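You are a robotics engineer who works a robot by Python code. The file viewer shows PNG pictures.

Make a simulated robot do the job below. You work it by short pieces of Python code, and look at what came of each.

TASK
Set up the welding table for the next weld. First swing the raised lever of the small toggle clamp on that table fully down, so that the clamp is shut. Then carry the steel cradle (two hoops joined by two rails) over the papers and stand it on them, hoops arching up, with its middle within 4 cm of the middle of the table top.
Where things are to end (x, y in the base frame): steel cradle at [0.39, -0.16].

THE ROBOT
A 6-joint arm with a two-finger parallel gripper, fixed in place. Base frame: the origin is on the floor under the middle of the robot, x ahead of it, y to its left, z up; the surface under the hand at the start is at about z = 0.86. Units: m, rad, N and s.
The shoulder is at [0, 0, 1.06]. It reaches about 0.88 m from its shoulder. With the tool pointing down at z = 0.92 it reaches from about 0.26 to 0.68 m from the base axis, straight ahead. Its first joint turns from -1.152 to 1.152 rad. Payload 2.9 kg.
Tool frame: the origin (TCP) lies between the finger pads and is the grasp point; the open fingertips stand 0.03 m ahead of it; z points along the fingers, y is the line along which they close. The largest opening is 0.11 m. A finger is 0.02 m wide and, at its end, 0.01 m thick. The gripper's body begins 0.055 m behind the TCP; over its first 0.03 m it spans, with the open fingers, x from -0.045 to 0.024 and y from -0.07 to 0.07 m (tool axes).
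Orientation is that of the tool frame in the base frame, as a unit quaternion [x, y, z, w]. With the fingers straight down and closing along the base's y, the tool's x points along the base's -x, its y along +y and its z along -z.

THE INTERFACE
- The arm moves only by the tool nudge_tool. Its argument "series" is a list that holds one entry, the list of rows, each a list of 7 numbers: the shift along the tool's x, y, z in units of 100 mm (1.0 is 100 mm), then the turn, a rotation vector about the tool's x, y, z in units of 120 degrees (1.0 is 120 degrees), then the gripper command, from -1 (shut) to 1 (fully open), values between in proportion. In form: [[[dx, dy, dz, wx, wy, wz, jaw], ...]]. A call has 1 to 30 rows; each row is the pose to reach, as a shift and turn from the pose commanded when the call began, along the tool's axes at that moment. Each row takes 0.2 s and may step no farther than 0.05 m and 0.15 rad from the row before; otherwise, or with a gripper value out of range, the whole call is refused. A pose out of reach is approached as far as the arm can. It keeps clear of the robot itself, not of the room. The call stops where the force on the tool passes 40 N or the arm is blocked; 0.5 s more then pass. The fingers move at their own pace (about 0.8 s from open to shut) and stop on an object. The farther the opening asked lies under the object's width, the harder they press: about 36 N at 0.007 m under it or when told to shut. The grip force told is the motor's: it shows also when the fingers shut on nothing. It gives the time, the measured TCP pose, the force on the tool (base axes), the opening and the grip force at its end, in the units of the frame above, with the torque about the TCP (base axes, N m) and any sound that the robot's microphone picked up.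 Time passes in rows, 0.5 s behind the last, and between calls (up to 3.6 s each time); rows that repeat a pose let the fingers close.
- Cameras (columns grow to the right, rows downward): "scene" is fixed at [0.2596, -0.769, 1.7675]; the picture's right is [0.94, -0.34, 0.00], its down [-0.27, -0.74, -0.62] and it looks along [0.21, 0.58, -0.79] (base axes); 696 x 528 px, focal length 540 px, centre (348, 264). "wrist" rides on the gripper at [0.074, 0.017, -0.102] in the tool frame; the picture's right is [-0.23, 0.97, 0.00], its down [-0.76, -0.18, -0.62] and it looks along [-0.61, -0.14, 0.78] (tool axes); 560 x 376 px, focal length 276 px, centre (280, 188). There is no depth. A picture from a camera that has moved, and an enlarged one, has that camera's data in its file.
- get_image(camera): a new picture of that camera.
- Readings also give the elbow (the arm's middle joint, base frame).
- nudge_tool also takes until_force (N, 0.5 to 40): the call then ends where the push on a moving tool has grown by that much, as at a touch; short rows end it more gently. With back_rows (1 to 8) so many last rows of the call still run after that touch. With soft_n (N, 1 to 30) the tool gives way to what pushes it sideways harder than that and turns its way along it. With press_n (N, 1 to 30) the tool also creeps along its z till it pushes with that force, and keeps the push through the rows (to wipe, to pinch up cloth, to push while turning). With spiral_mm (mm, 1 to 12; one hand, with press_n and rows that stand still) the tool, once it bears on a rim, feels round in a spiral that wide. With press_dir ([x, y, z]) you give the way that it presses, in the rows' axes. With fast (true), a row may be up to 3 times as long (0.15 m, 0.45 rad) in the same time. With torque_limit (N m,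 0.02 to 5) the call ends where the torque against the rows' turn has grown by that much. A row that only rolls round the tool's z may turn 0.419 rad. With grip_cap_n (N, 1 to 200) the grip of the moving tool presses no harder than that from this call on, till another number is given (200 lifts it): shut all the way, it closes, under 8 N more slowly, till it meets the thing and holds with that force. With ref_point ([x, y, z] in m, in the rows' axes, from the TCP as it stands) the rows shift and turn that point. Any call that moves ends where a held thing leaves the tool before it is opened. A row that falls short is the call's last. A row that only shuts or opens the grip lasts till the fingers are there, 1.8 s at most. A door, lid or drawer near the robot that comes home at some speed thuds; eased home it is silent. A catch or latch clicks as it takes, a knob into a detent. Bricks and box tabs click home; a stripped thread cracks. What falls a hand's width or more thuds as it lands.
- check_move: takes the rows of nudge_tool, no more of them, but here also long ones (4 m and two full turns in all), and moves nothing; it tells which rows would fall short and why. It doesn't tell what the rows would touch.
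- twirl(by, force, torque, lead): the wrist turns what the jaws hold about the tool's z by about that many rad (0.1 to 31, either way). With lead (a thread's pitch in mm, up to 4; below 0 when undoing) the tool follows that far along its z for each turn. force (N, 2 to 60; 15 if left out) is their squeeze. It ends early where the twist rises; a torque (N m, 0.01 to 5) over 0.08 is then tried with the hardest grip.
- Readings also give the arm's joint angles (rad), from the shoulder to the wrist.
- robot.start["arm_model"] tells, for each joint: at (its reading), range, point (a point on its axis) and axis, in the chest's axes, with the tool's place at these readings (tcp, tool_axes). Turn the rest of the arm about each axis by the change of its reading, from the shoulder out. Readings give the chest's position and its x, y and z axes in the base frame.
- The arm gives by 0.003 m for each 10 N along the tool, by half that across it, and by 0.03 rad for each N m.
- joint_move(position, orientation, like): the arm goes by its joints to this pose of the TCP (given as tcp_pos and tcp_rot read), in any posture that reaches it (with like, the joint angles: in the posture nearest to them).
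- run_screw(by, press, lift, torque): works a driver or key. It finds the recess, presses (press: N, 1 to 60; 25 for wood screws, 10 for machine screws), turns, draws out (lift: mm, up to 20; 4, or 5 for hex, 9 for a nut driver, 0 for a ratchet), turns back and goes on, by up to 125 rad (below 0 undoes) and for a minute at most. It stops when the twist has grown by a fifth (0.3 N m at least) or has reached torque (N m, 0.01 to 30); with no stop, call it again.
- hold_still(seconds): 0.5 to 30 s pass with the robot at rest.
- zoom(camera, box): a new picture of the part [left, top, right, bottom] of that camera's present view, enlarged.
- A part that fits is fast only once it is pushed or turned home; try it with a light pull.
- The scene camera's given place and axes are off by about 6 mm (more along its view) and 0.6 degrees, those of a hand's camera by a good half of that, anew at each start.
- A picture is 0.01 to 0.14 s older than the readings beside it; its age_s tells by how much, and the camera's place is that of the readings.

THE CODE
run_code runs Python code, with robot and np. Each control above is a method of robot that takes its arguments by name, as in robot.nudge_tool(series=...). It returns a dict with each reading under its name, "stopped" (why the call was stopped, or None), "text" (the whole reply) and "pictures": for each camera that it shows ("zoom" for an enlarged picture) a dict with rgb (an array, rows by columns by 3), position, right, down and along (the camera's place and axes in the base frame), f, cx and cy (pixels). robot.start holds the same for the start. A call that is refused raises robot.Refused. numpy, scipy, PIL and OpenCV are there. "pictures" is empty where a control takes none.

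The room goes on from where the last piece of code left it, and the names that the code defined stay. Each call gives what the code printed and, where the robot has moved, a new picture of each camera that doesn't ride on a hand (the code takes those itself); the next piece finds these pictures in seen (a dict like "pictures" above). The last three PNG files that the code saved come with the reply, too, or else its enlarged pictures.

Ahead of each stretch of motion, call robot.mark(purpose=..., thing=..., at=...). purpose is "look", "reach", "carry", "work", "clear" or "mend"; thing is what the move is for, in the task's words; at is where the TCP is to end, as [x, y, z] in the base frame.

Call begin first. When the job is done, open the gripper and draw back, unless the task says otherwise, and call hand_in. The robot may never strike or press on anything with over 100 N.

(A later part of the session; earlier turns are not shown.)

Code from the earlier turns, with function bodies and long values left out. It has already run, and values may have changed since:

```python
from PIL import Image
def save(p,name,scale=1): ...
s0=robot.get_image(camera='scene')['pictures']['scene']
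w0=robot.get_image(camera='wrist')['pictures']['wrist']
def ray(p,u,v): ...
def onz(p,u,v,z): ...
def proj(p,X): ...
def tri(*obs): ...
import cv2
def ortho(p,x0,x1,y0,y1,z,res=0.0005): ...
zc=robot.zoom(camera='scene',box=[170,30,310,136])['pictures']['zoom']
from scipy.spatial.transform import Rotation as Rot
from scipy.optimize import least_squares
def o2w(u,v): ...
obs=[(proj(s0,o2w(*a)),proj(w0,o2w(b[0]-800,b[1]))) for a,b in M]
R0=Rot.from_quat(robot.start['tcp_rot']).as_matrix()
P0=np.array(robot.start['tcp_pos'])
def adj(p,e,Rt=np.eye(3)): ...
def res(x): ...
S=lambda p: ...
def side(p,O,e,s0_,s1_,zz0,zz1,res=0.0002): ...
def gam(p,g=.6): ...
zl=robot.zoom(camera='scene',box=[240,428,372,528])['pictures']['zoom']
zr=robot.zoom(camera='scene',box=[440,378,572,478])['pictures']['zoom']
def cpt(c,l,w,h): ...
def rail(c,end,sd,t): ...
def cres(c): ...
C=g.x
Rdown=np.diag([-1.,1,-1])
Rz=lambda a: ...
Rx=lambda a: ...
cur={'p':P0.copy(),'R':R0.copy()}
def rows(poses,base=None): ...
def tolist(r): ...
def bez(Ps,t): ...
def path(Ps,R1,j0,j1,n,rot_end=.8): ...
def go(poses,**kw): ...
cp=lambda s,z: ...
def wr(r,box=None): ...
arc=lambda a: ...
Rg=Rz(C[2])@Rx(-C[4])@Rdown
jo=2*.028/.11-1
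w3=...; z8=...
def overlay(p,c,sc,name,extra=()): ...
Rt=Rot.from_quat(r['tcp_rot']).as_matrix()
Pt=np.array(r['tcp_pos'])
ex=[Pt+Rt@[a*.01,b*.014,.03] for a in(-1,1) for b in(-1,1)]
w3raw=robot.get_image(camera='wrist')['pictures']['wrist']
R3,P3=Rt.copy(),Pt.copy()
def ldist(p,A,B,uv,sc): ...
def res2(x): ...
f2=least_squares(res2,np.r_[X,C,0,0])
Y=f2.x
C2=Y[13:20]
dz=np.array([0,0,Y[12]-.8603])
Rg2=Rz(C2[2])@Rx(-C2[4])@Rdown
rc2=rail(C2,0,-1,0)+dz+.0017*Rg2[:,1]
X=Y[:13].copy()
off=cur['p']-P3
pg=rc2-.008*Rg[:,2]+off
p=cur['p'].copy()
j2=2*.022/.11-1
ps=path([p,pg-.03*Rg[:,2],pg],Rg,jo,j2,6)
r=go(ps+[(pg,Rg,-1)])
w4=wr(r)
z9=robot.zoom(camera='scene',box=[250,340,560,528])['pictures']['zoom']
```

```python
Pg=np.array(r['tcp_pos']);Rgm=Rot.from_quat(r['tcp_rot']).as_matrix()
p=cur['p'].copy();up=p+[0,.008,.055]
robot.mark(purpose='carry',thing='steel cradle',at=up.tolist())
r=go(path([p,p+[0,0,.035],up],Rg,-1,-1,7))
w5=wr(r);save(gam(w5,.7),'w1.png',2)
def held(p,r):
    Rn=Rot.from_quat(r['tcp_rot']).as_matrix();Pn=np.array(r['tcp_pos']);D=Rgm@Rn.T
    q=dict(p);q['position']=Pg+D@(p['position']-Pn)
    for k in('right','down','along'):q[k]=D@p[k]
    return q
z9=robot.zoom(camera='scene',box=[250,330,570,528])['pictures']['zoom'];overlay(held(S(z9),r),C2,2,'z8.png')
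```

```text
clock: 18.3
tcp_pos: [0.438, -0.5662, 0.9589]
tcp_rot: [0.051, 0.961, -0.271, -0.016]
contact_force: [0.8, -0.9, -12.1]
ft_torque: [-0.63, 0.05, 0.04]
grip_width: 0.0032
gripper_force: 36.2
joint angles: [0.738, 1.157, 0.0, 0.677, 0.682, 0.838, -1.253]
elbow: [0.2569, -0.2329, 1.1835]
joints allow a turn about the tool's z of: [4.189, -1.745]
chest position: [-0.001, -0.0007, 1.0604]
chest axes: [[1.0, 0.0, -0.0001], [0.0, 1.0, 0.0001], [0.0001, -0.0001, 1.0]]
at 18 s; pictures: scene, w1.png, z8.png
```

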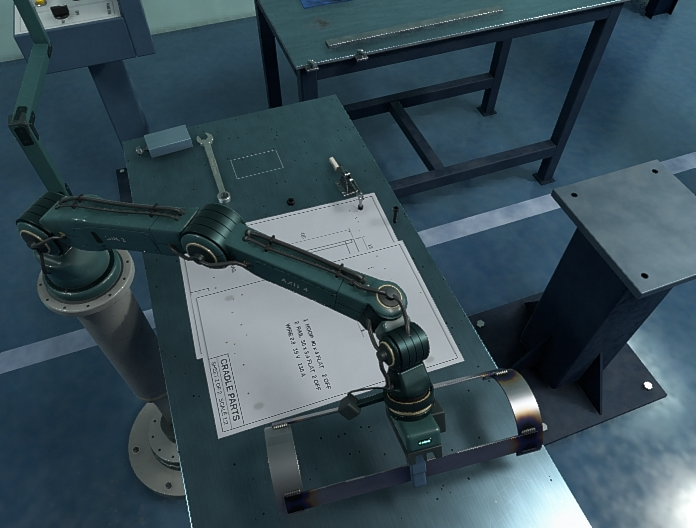

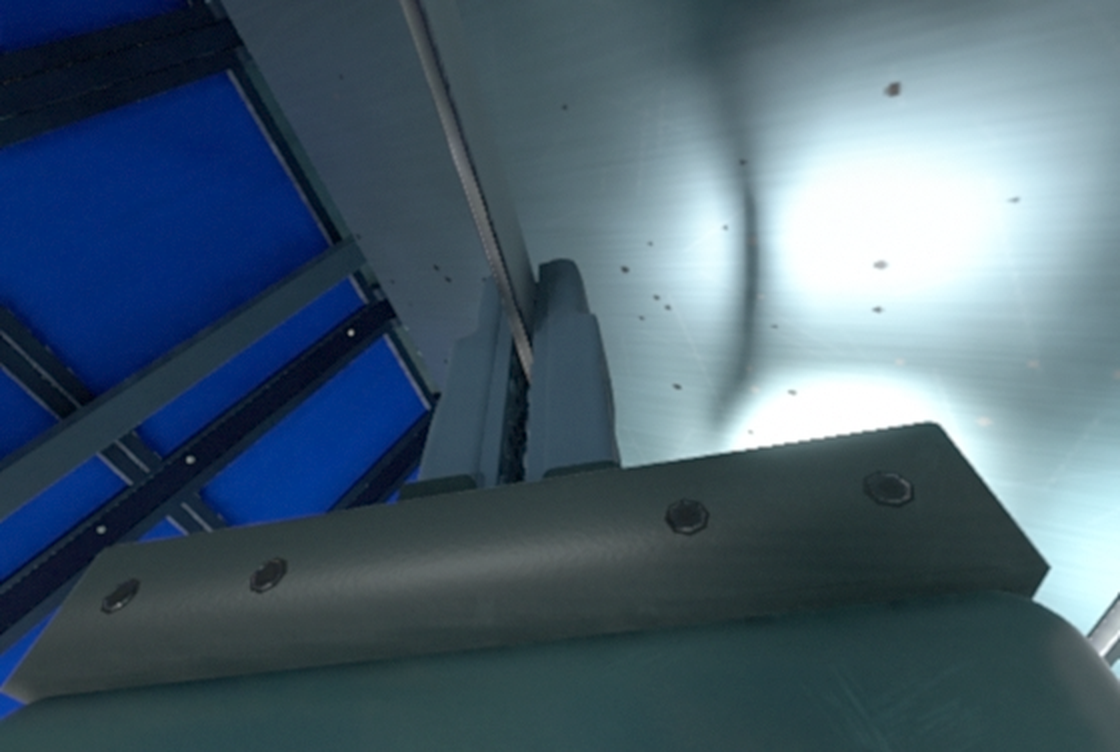

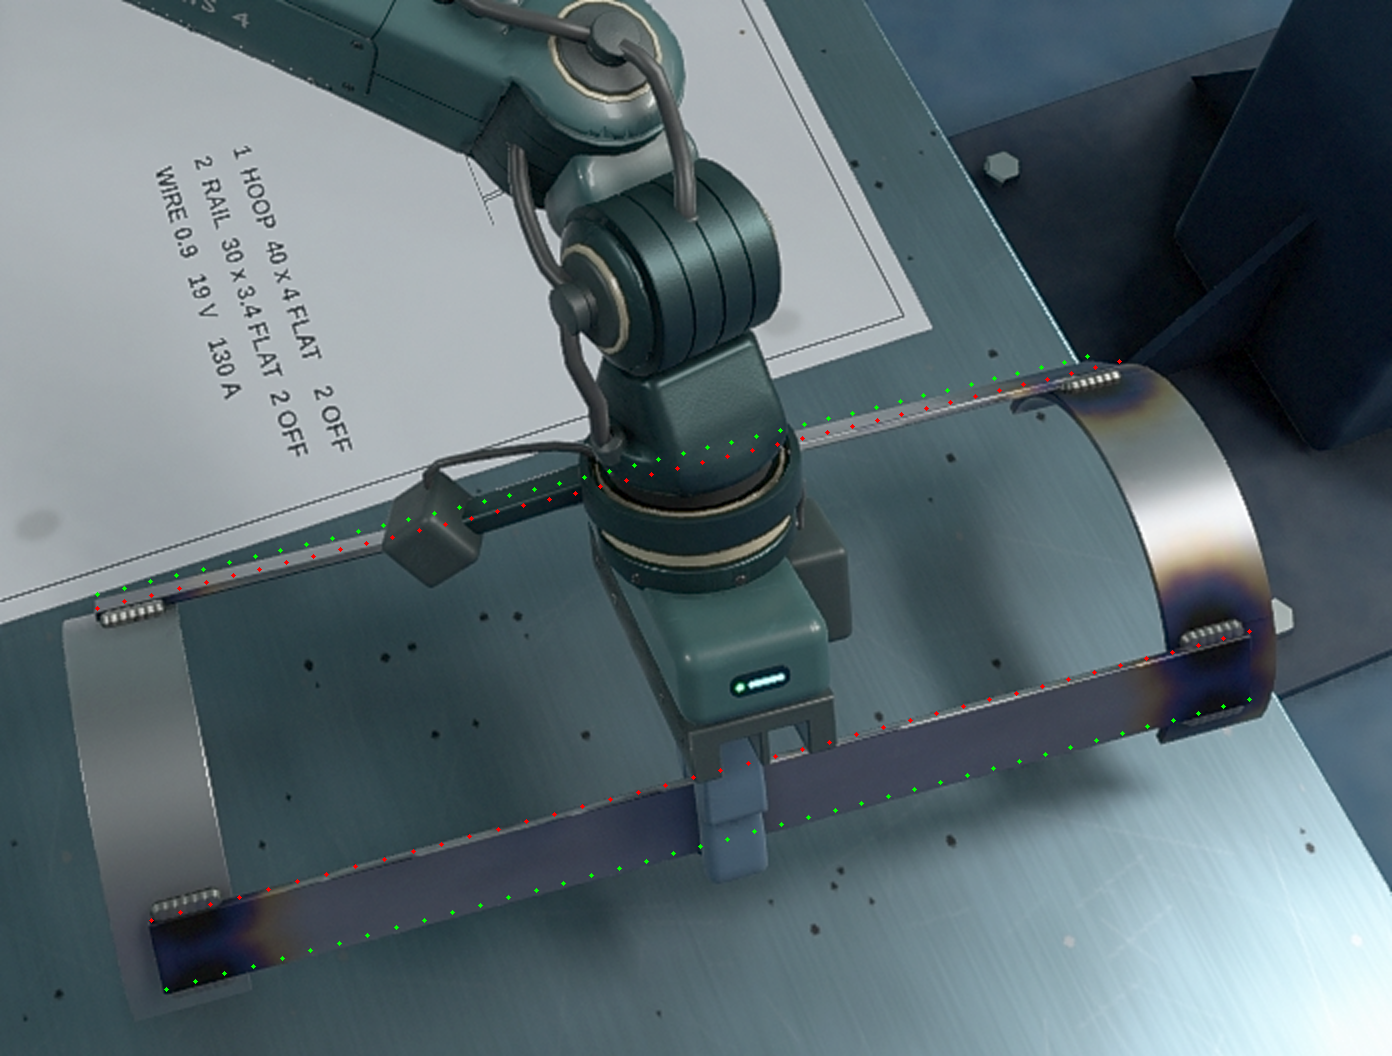

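```python
for uv in[(176,238),(376,192),(403,240),(464,361),(218,438),(190,293)]:print(onz(S(s0),*uv,.861))
d=np.array([.39-C2[0],-.16-C2[1],0])
print([cpt(C2,a*.205,b*.068,0)[:2]+d[:2] for a in(-1,1) for b in(-1,1)])
pf=pg+d;ab=pf+[0,0,.012];p=cur['p'].copy()
ps=path([p,p+[0,.08,.02],ab+[0,-.03,.075],ab+[0,0,.06],ab],Rg,-1,-1,19)
ck=robot.check_move(series=tolist(rows(ps)))['text'];print(ck)
robot.mark(purpose='carry',thing='steel cradle',at=pf.tolist())
r=go(ps)
if not r['stopped'] and r['contact_force'][2]<-9:
    r=go([(pf+[0,0,h],Rg,-1) for h in(.008,.005,.003,.001,-.0005,-.002)],until_force=10)
z9=robot.zoom(camera='scene',box=[170,170,480,400])['pictures']['zoom'];overlay(held(S(z9),r),C2,2,'z8.png')
```

```text
[0.1753 0.0809 0.861 ]
[0.6369 0.0593 0.861 ]
[ 0.6365 -0.0965  0.861 ]
[ 0.6235 -0.4021  0.861 ]
[ 0.1675 -0.3856  0.861 ]
[ 0.1774 -0.0744  0.861 ]
[array([ 0.1787, -0.2048]), array([ 0.1938, -0.0697]), array([ 0.5862, -0.2503]), array([ 0.6013, -0.1152])]
every row is in reach
clock: 23.4
tcp_pos: [0.3845, -0.2157, 0.916]
tcp_rot: [0.051, 0.961, -0.271, -0.016]
contact_force: [0.3, -0.1, -11.2]
ft_torque: [-0.6, 0.03, -0.01]
grip_width: 0.0032
gripper_force: 35.7
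joint angles: [0.188, 0.63, 0.0, 2.014, 0.595, 0.379, -0.342]
elbow: [0.2337, -0.0452, 1.3411]
joints allow a turn about the tool's z of: [3.316, -2.618]
chest position: [-0.001, -0.0006, 1.0604]
chest axes: [[1.0, 0.0, -0.0001], [0.0, 1.0, 0.0], [0.0001, 0.0, 1.0]]
clock: 24.9
tcp_pos: [0.3838, -0.2139, 0.9045]
tcp_rot: [0.051, 0.962, -0.266, -0.014]
contact_force: [-0.9, -0.7, -5.2]
ft_torque: [-0.29, -0.01, 0.03]
grip_width: 0.0032
gripper_force: 36.0
joint angles: [0.195, 0.654, 0.0, 2.018, 0.576, 0.354, -0.326]
elbow: [0.2385, -0.0486, 1.3331]
joints allow a turn about the tool's z of: [3.316, -2.618]
chest position: [-0.0011, -0.0006, 1.0604]
chest axes: [[1.0, 0.0, 0.0], [0.0, 1.0, 0.0], [0.0, 0.0, 1.0]]
at 25 s; pictures: scene, z8.png
```

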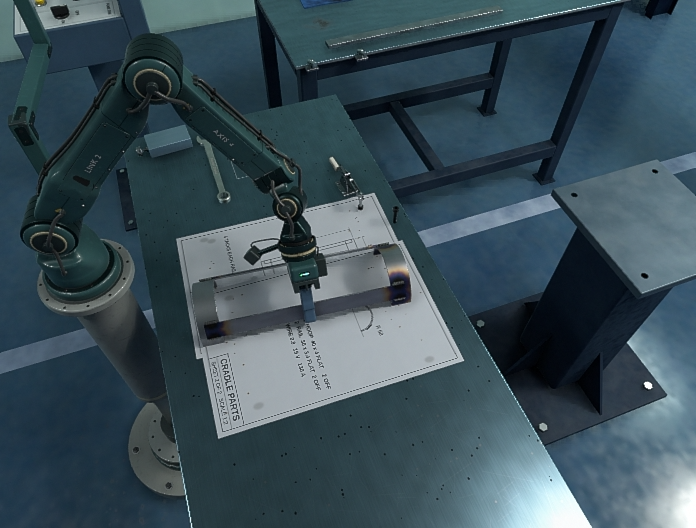

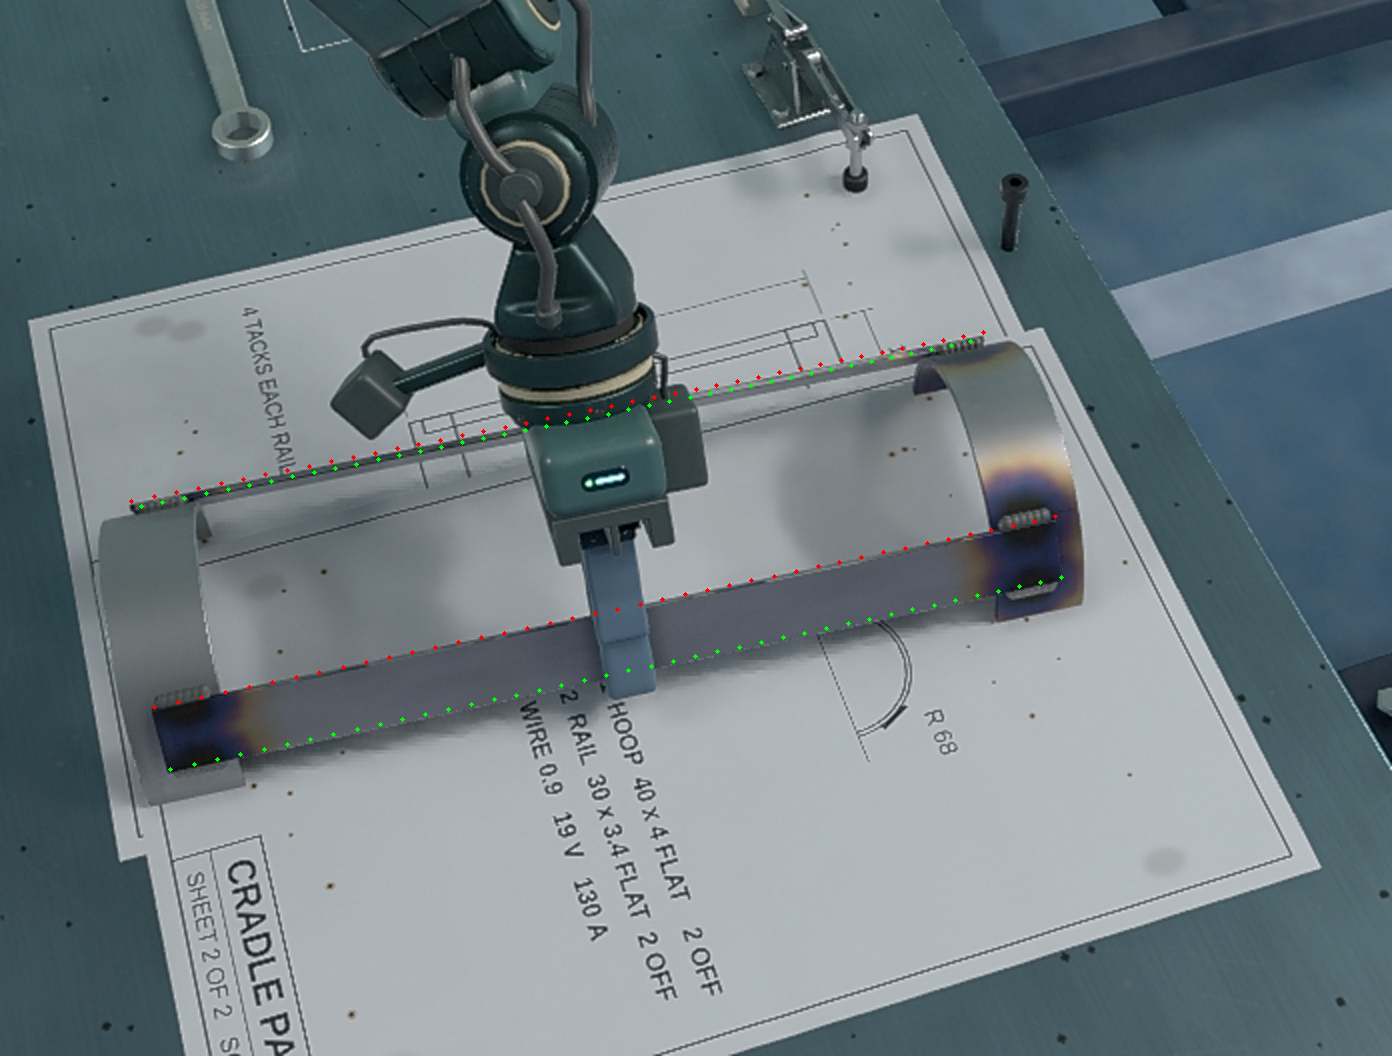

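```python
p=cur['p']-[0,0,.001]
rel=pf+[0,0,.0005]
end=rel-.12*Rg[:,2]+[0,0,.10]
robot.mark(purpose='clear',thing='steel cradle',at=end.tolist())
ps=[(p,Rg,-1),(p,Rg,2*.018/.11-1)]
out=path([rel,rel-.07*Rg[:,2],rel-.12*Rg[:,2],end],Rg,j2,j2,10)
out=[(a,b,(2*.018/.11-1) if a[2]<.985 else 1) for a,b,c in out]
print(robot.check_move(series=tolist(rows(ps+out)))['text'])
r=go(ps+out)
Cf=C2.copy();Cf[:2]=[.39,-.16]
z9=robot.zoom(camera='scene',box=[170,140,480,375])['pictures']['zoom'];overlay(S(z9),Cf,2,'z8.png')
z10=robot.zoom(camera='scene',box=[300,140,410,224])['pictures']['zoom'];save(gam(z10,.7),'z7.png',1.2)
```

```text
every row is in reach
clock: 28.4
tcp_pos: [0.3898, -0.1511, 1.107]
tcp_rot: [0.051, 0.962, -0.268, -0.012]
contact_force: [0.3, -0.6, 0.3]
ft_torque: [0.02, 0.03, -0.01]
grip_width: 0.1101
gripper_force: 0.0
joint angles: [0.0, 0.302, 0.0, 1.805, 0.916, 0.866, -0.661]
elbow: [0.1364, -0.0014, 1.4002]
joints allow a turn about the tool's z of: [3.665, -2.269]
chest position: [-0.0011, -0.0006, 1.0604]
chest axes: [[1.0, 0.0, 0.0], [0.0, 1.0, 0.0], [0.0, 0.0, 1.0]]
at 28 s; pictures: scene, z8.png, z7.png
```

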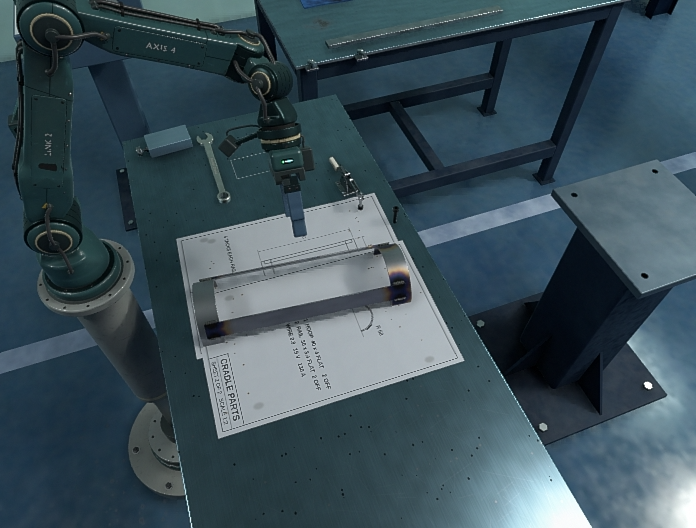

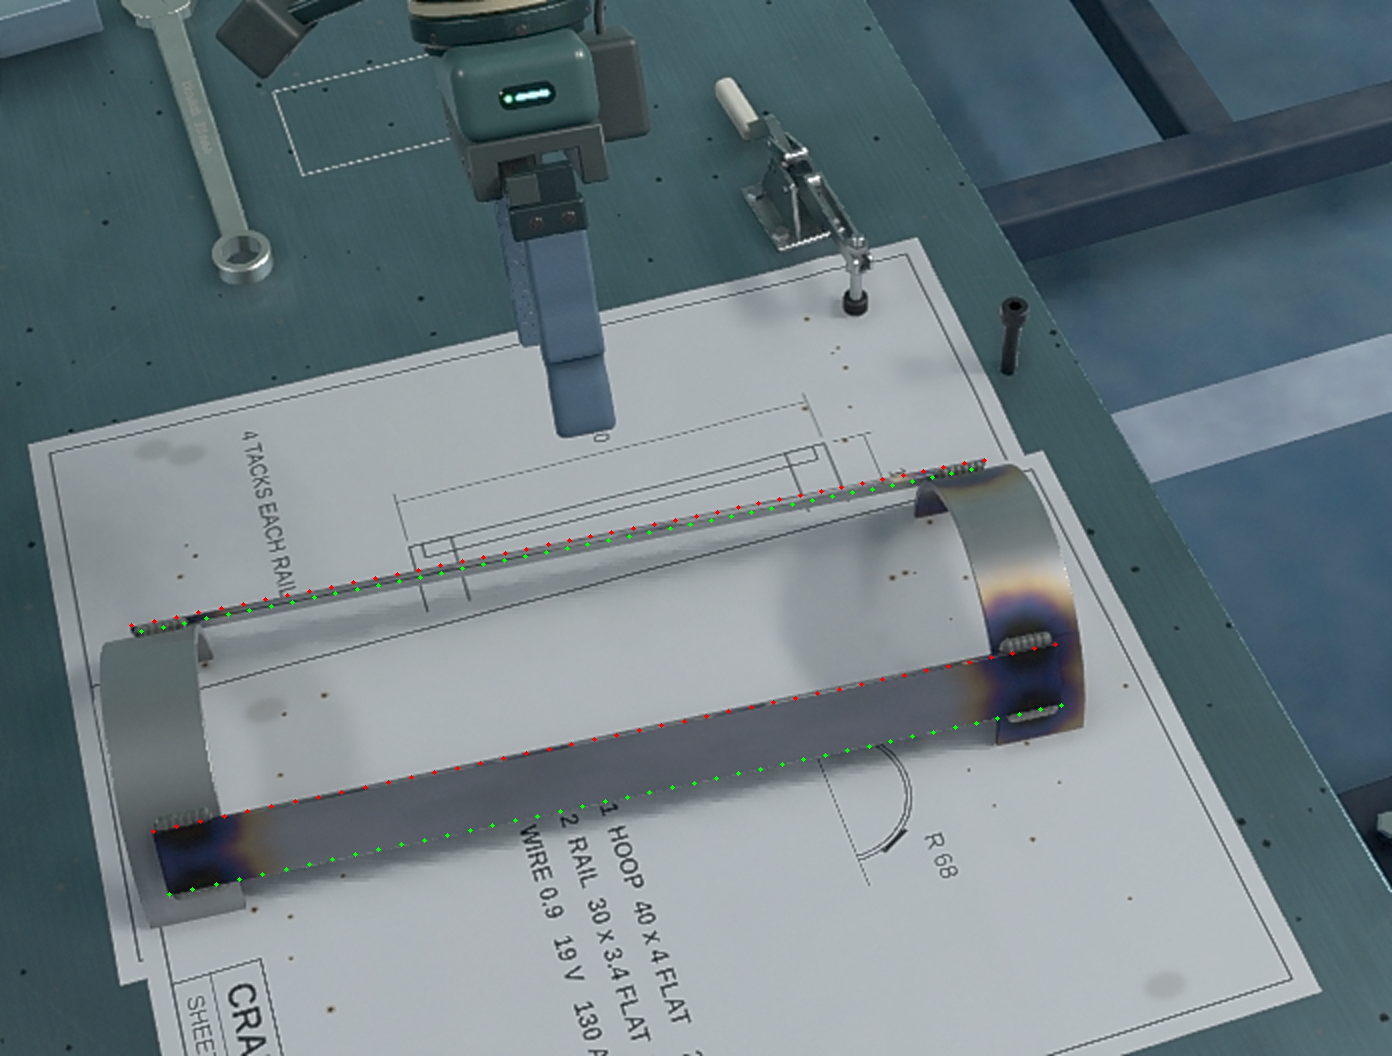

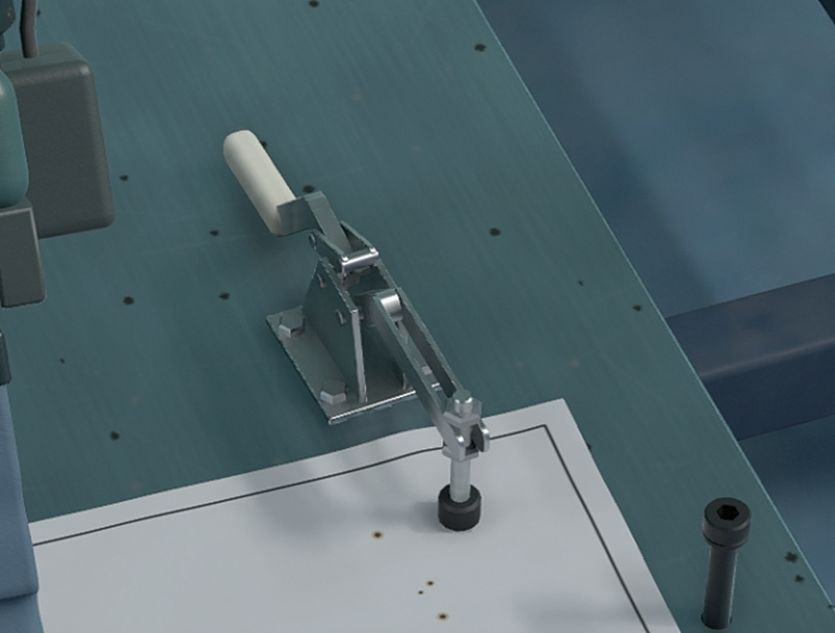

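Request:
hand_in()

```text
Handed in.
```

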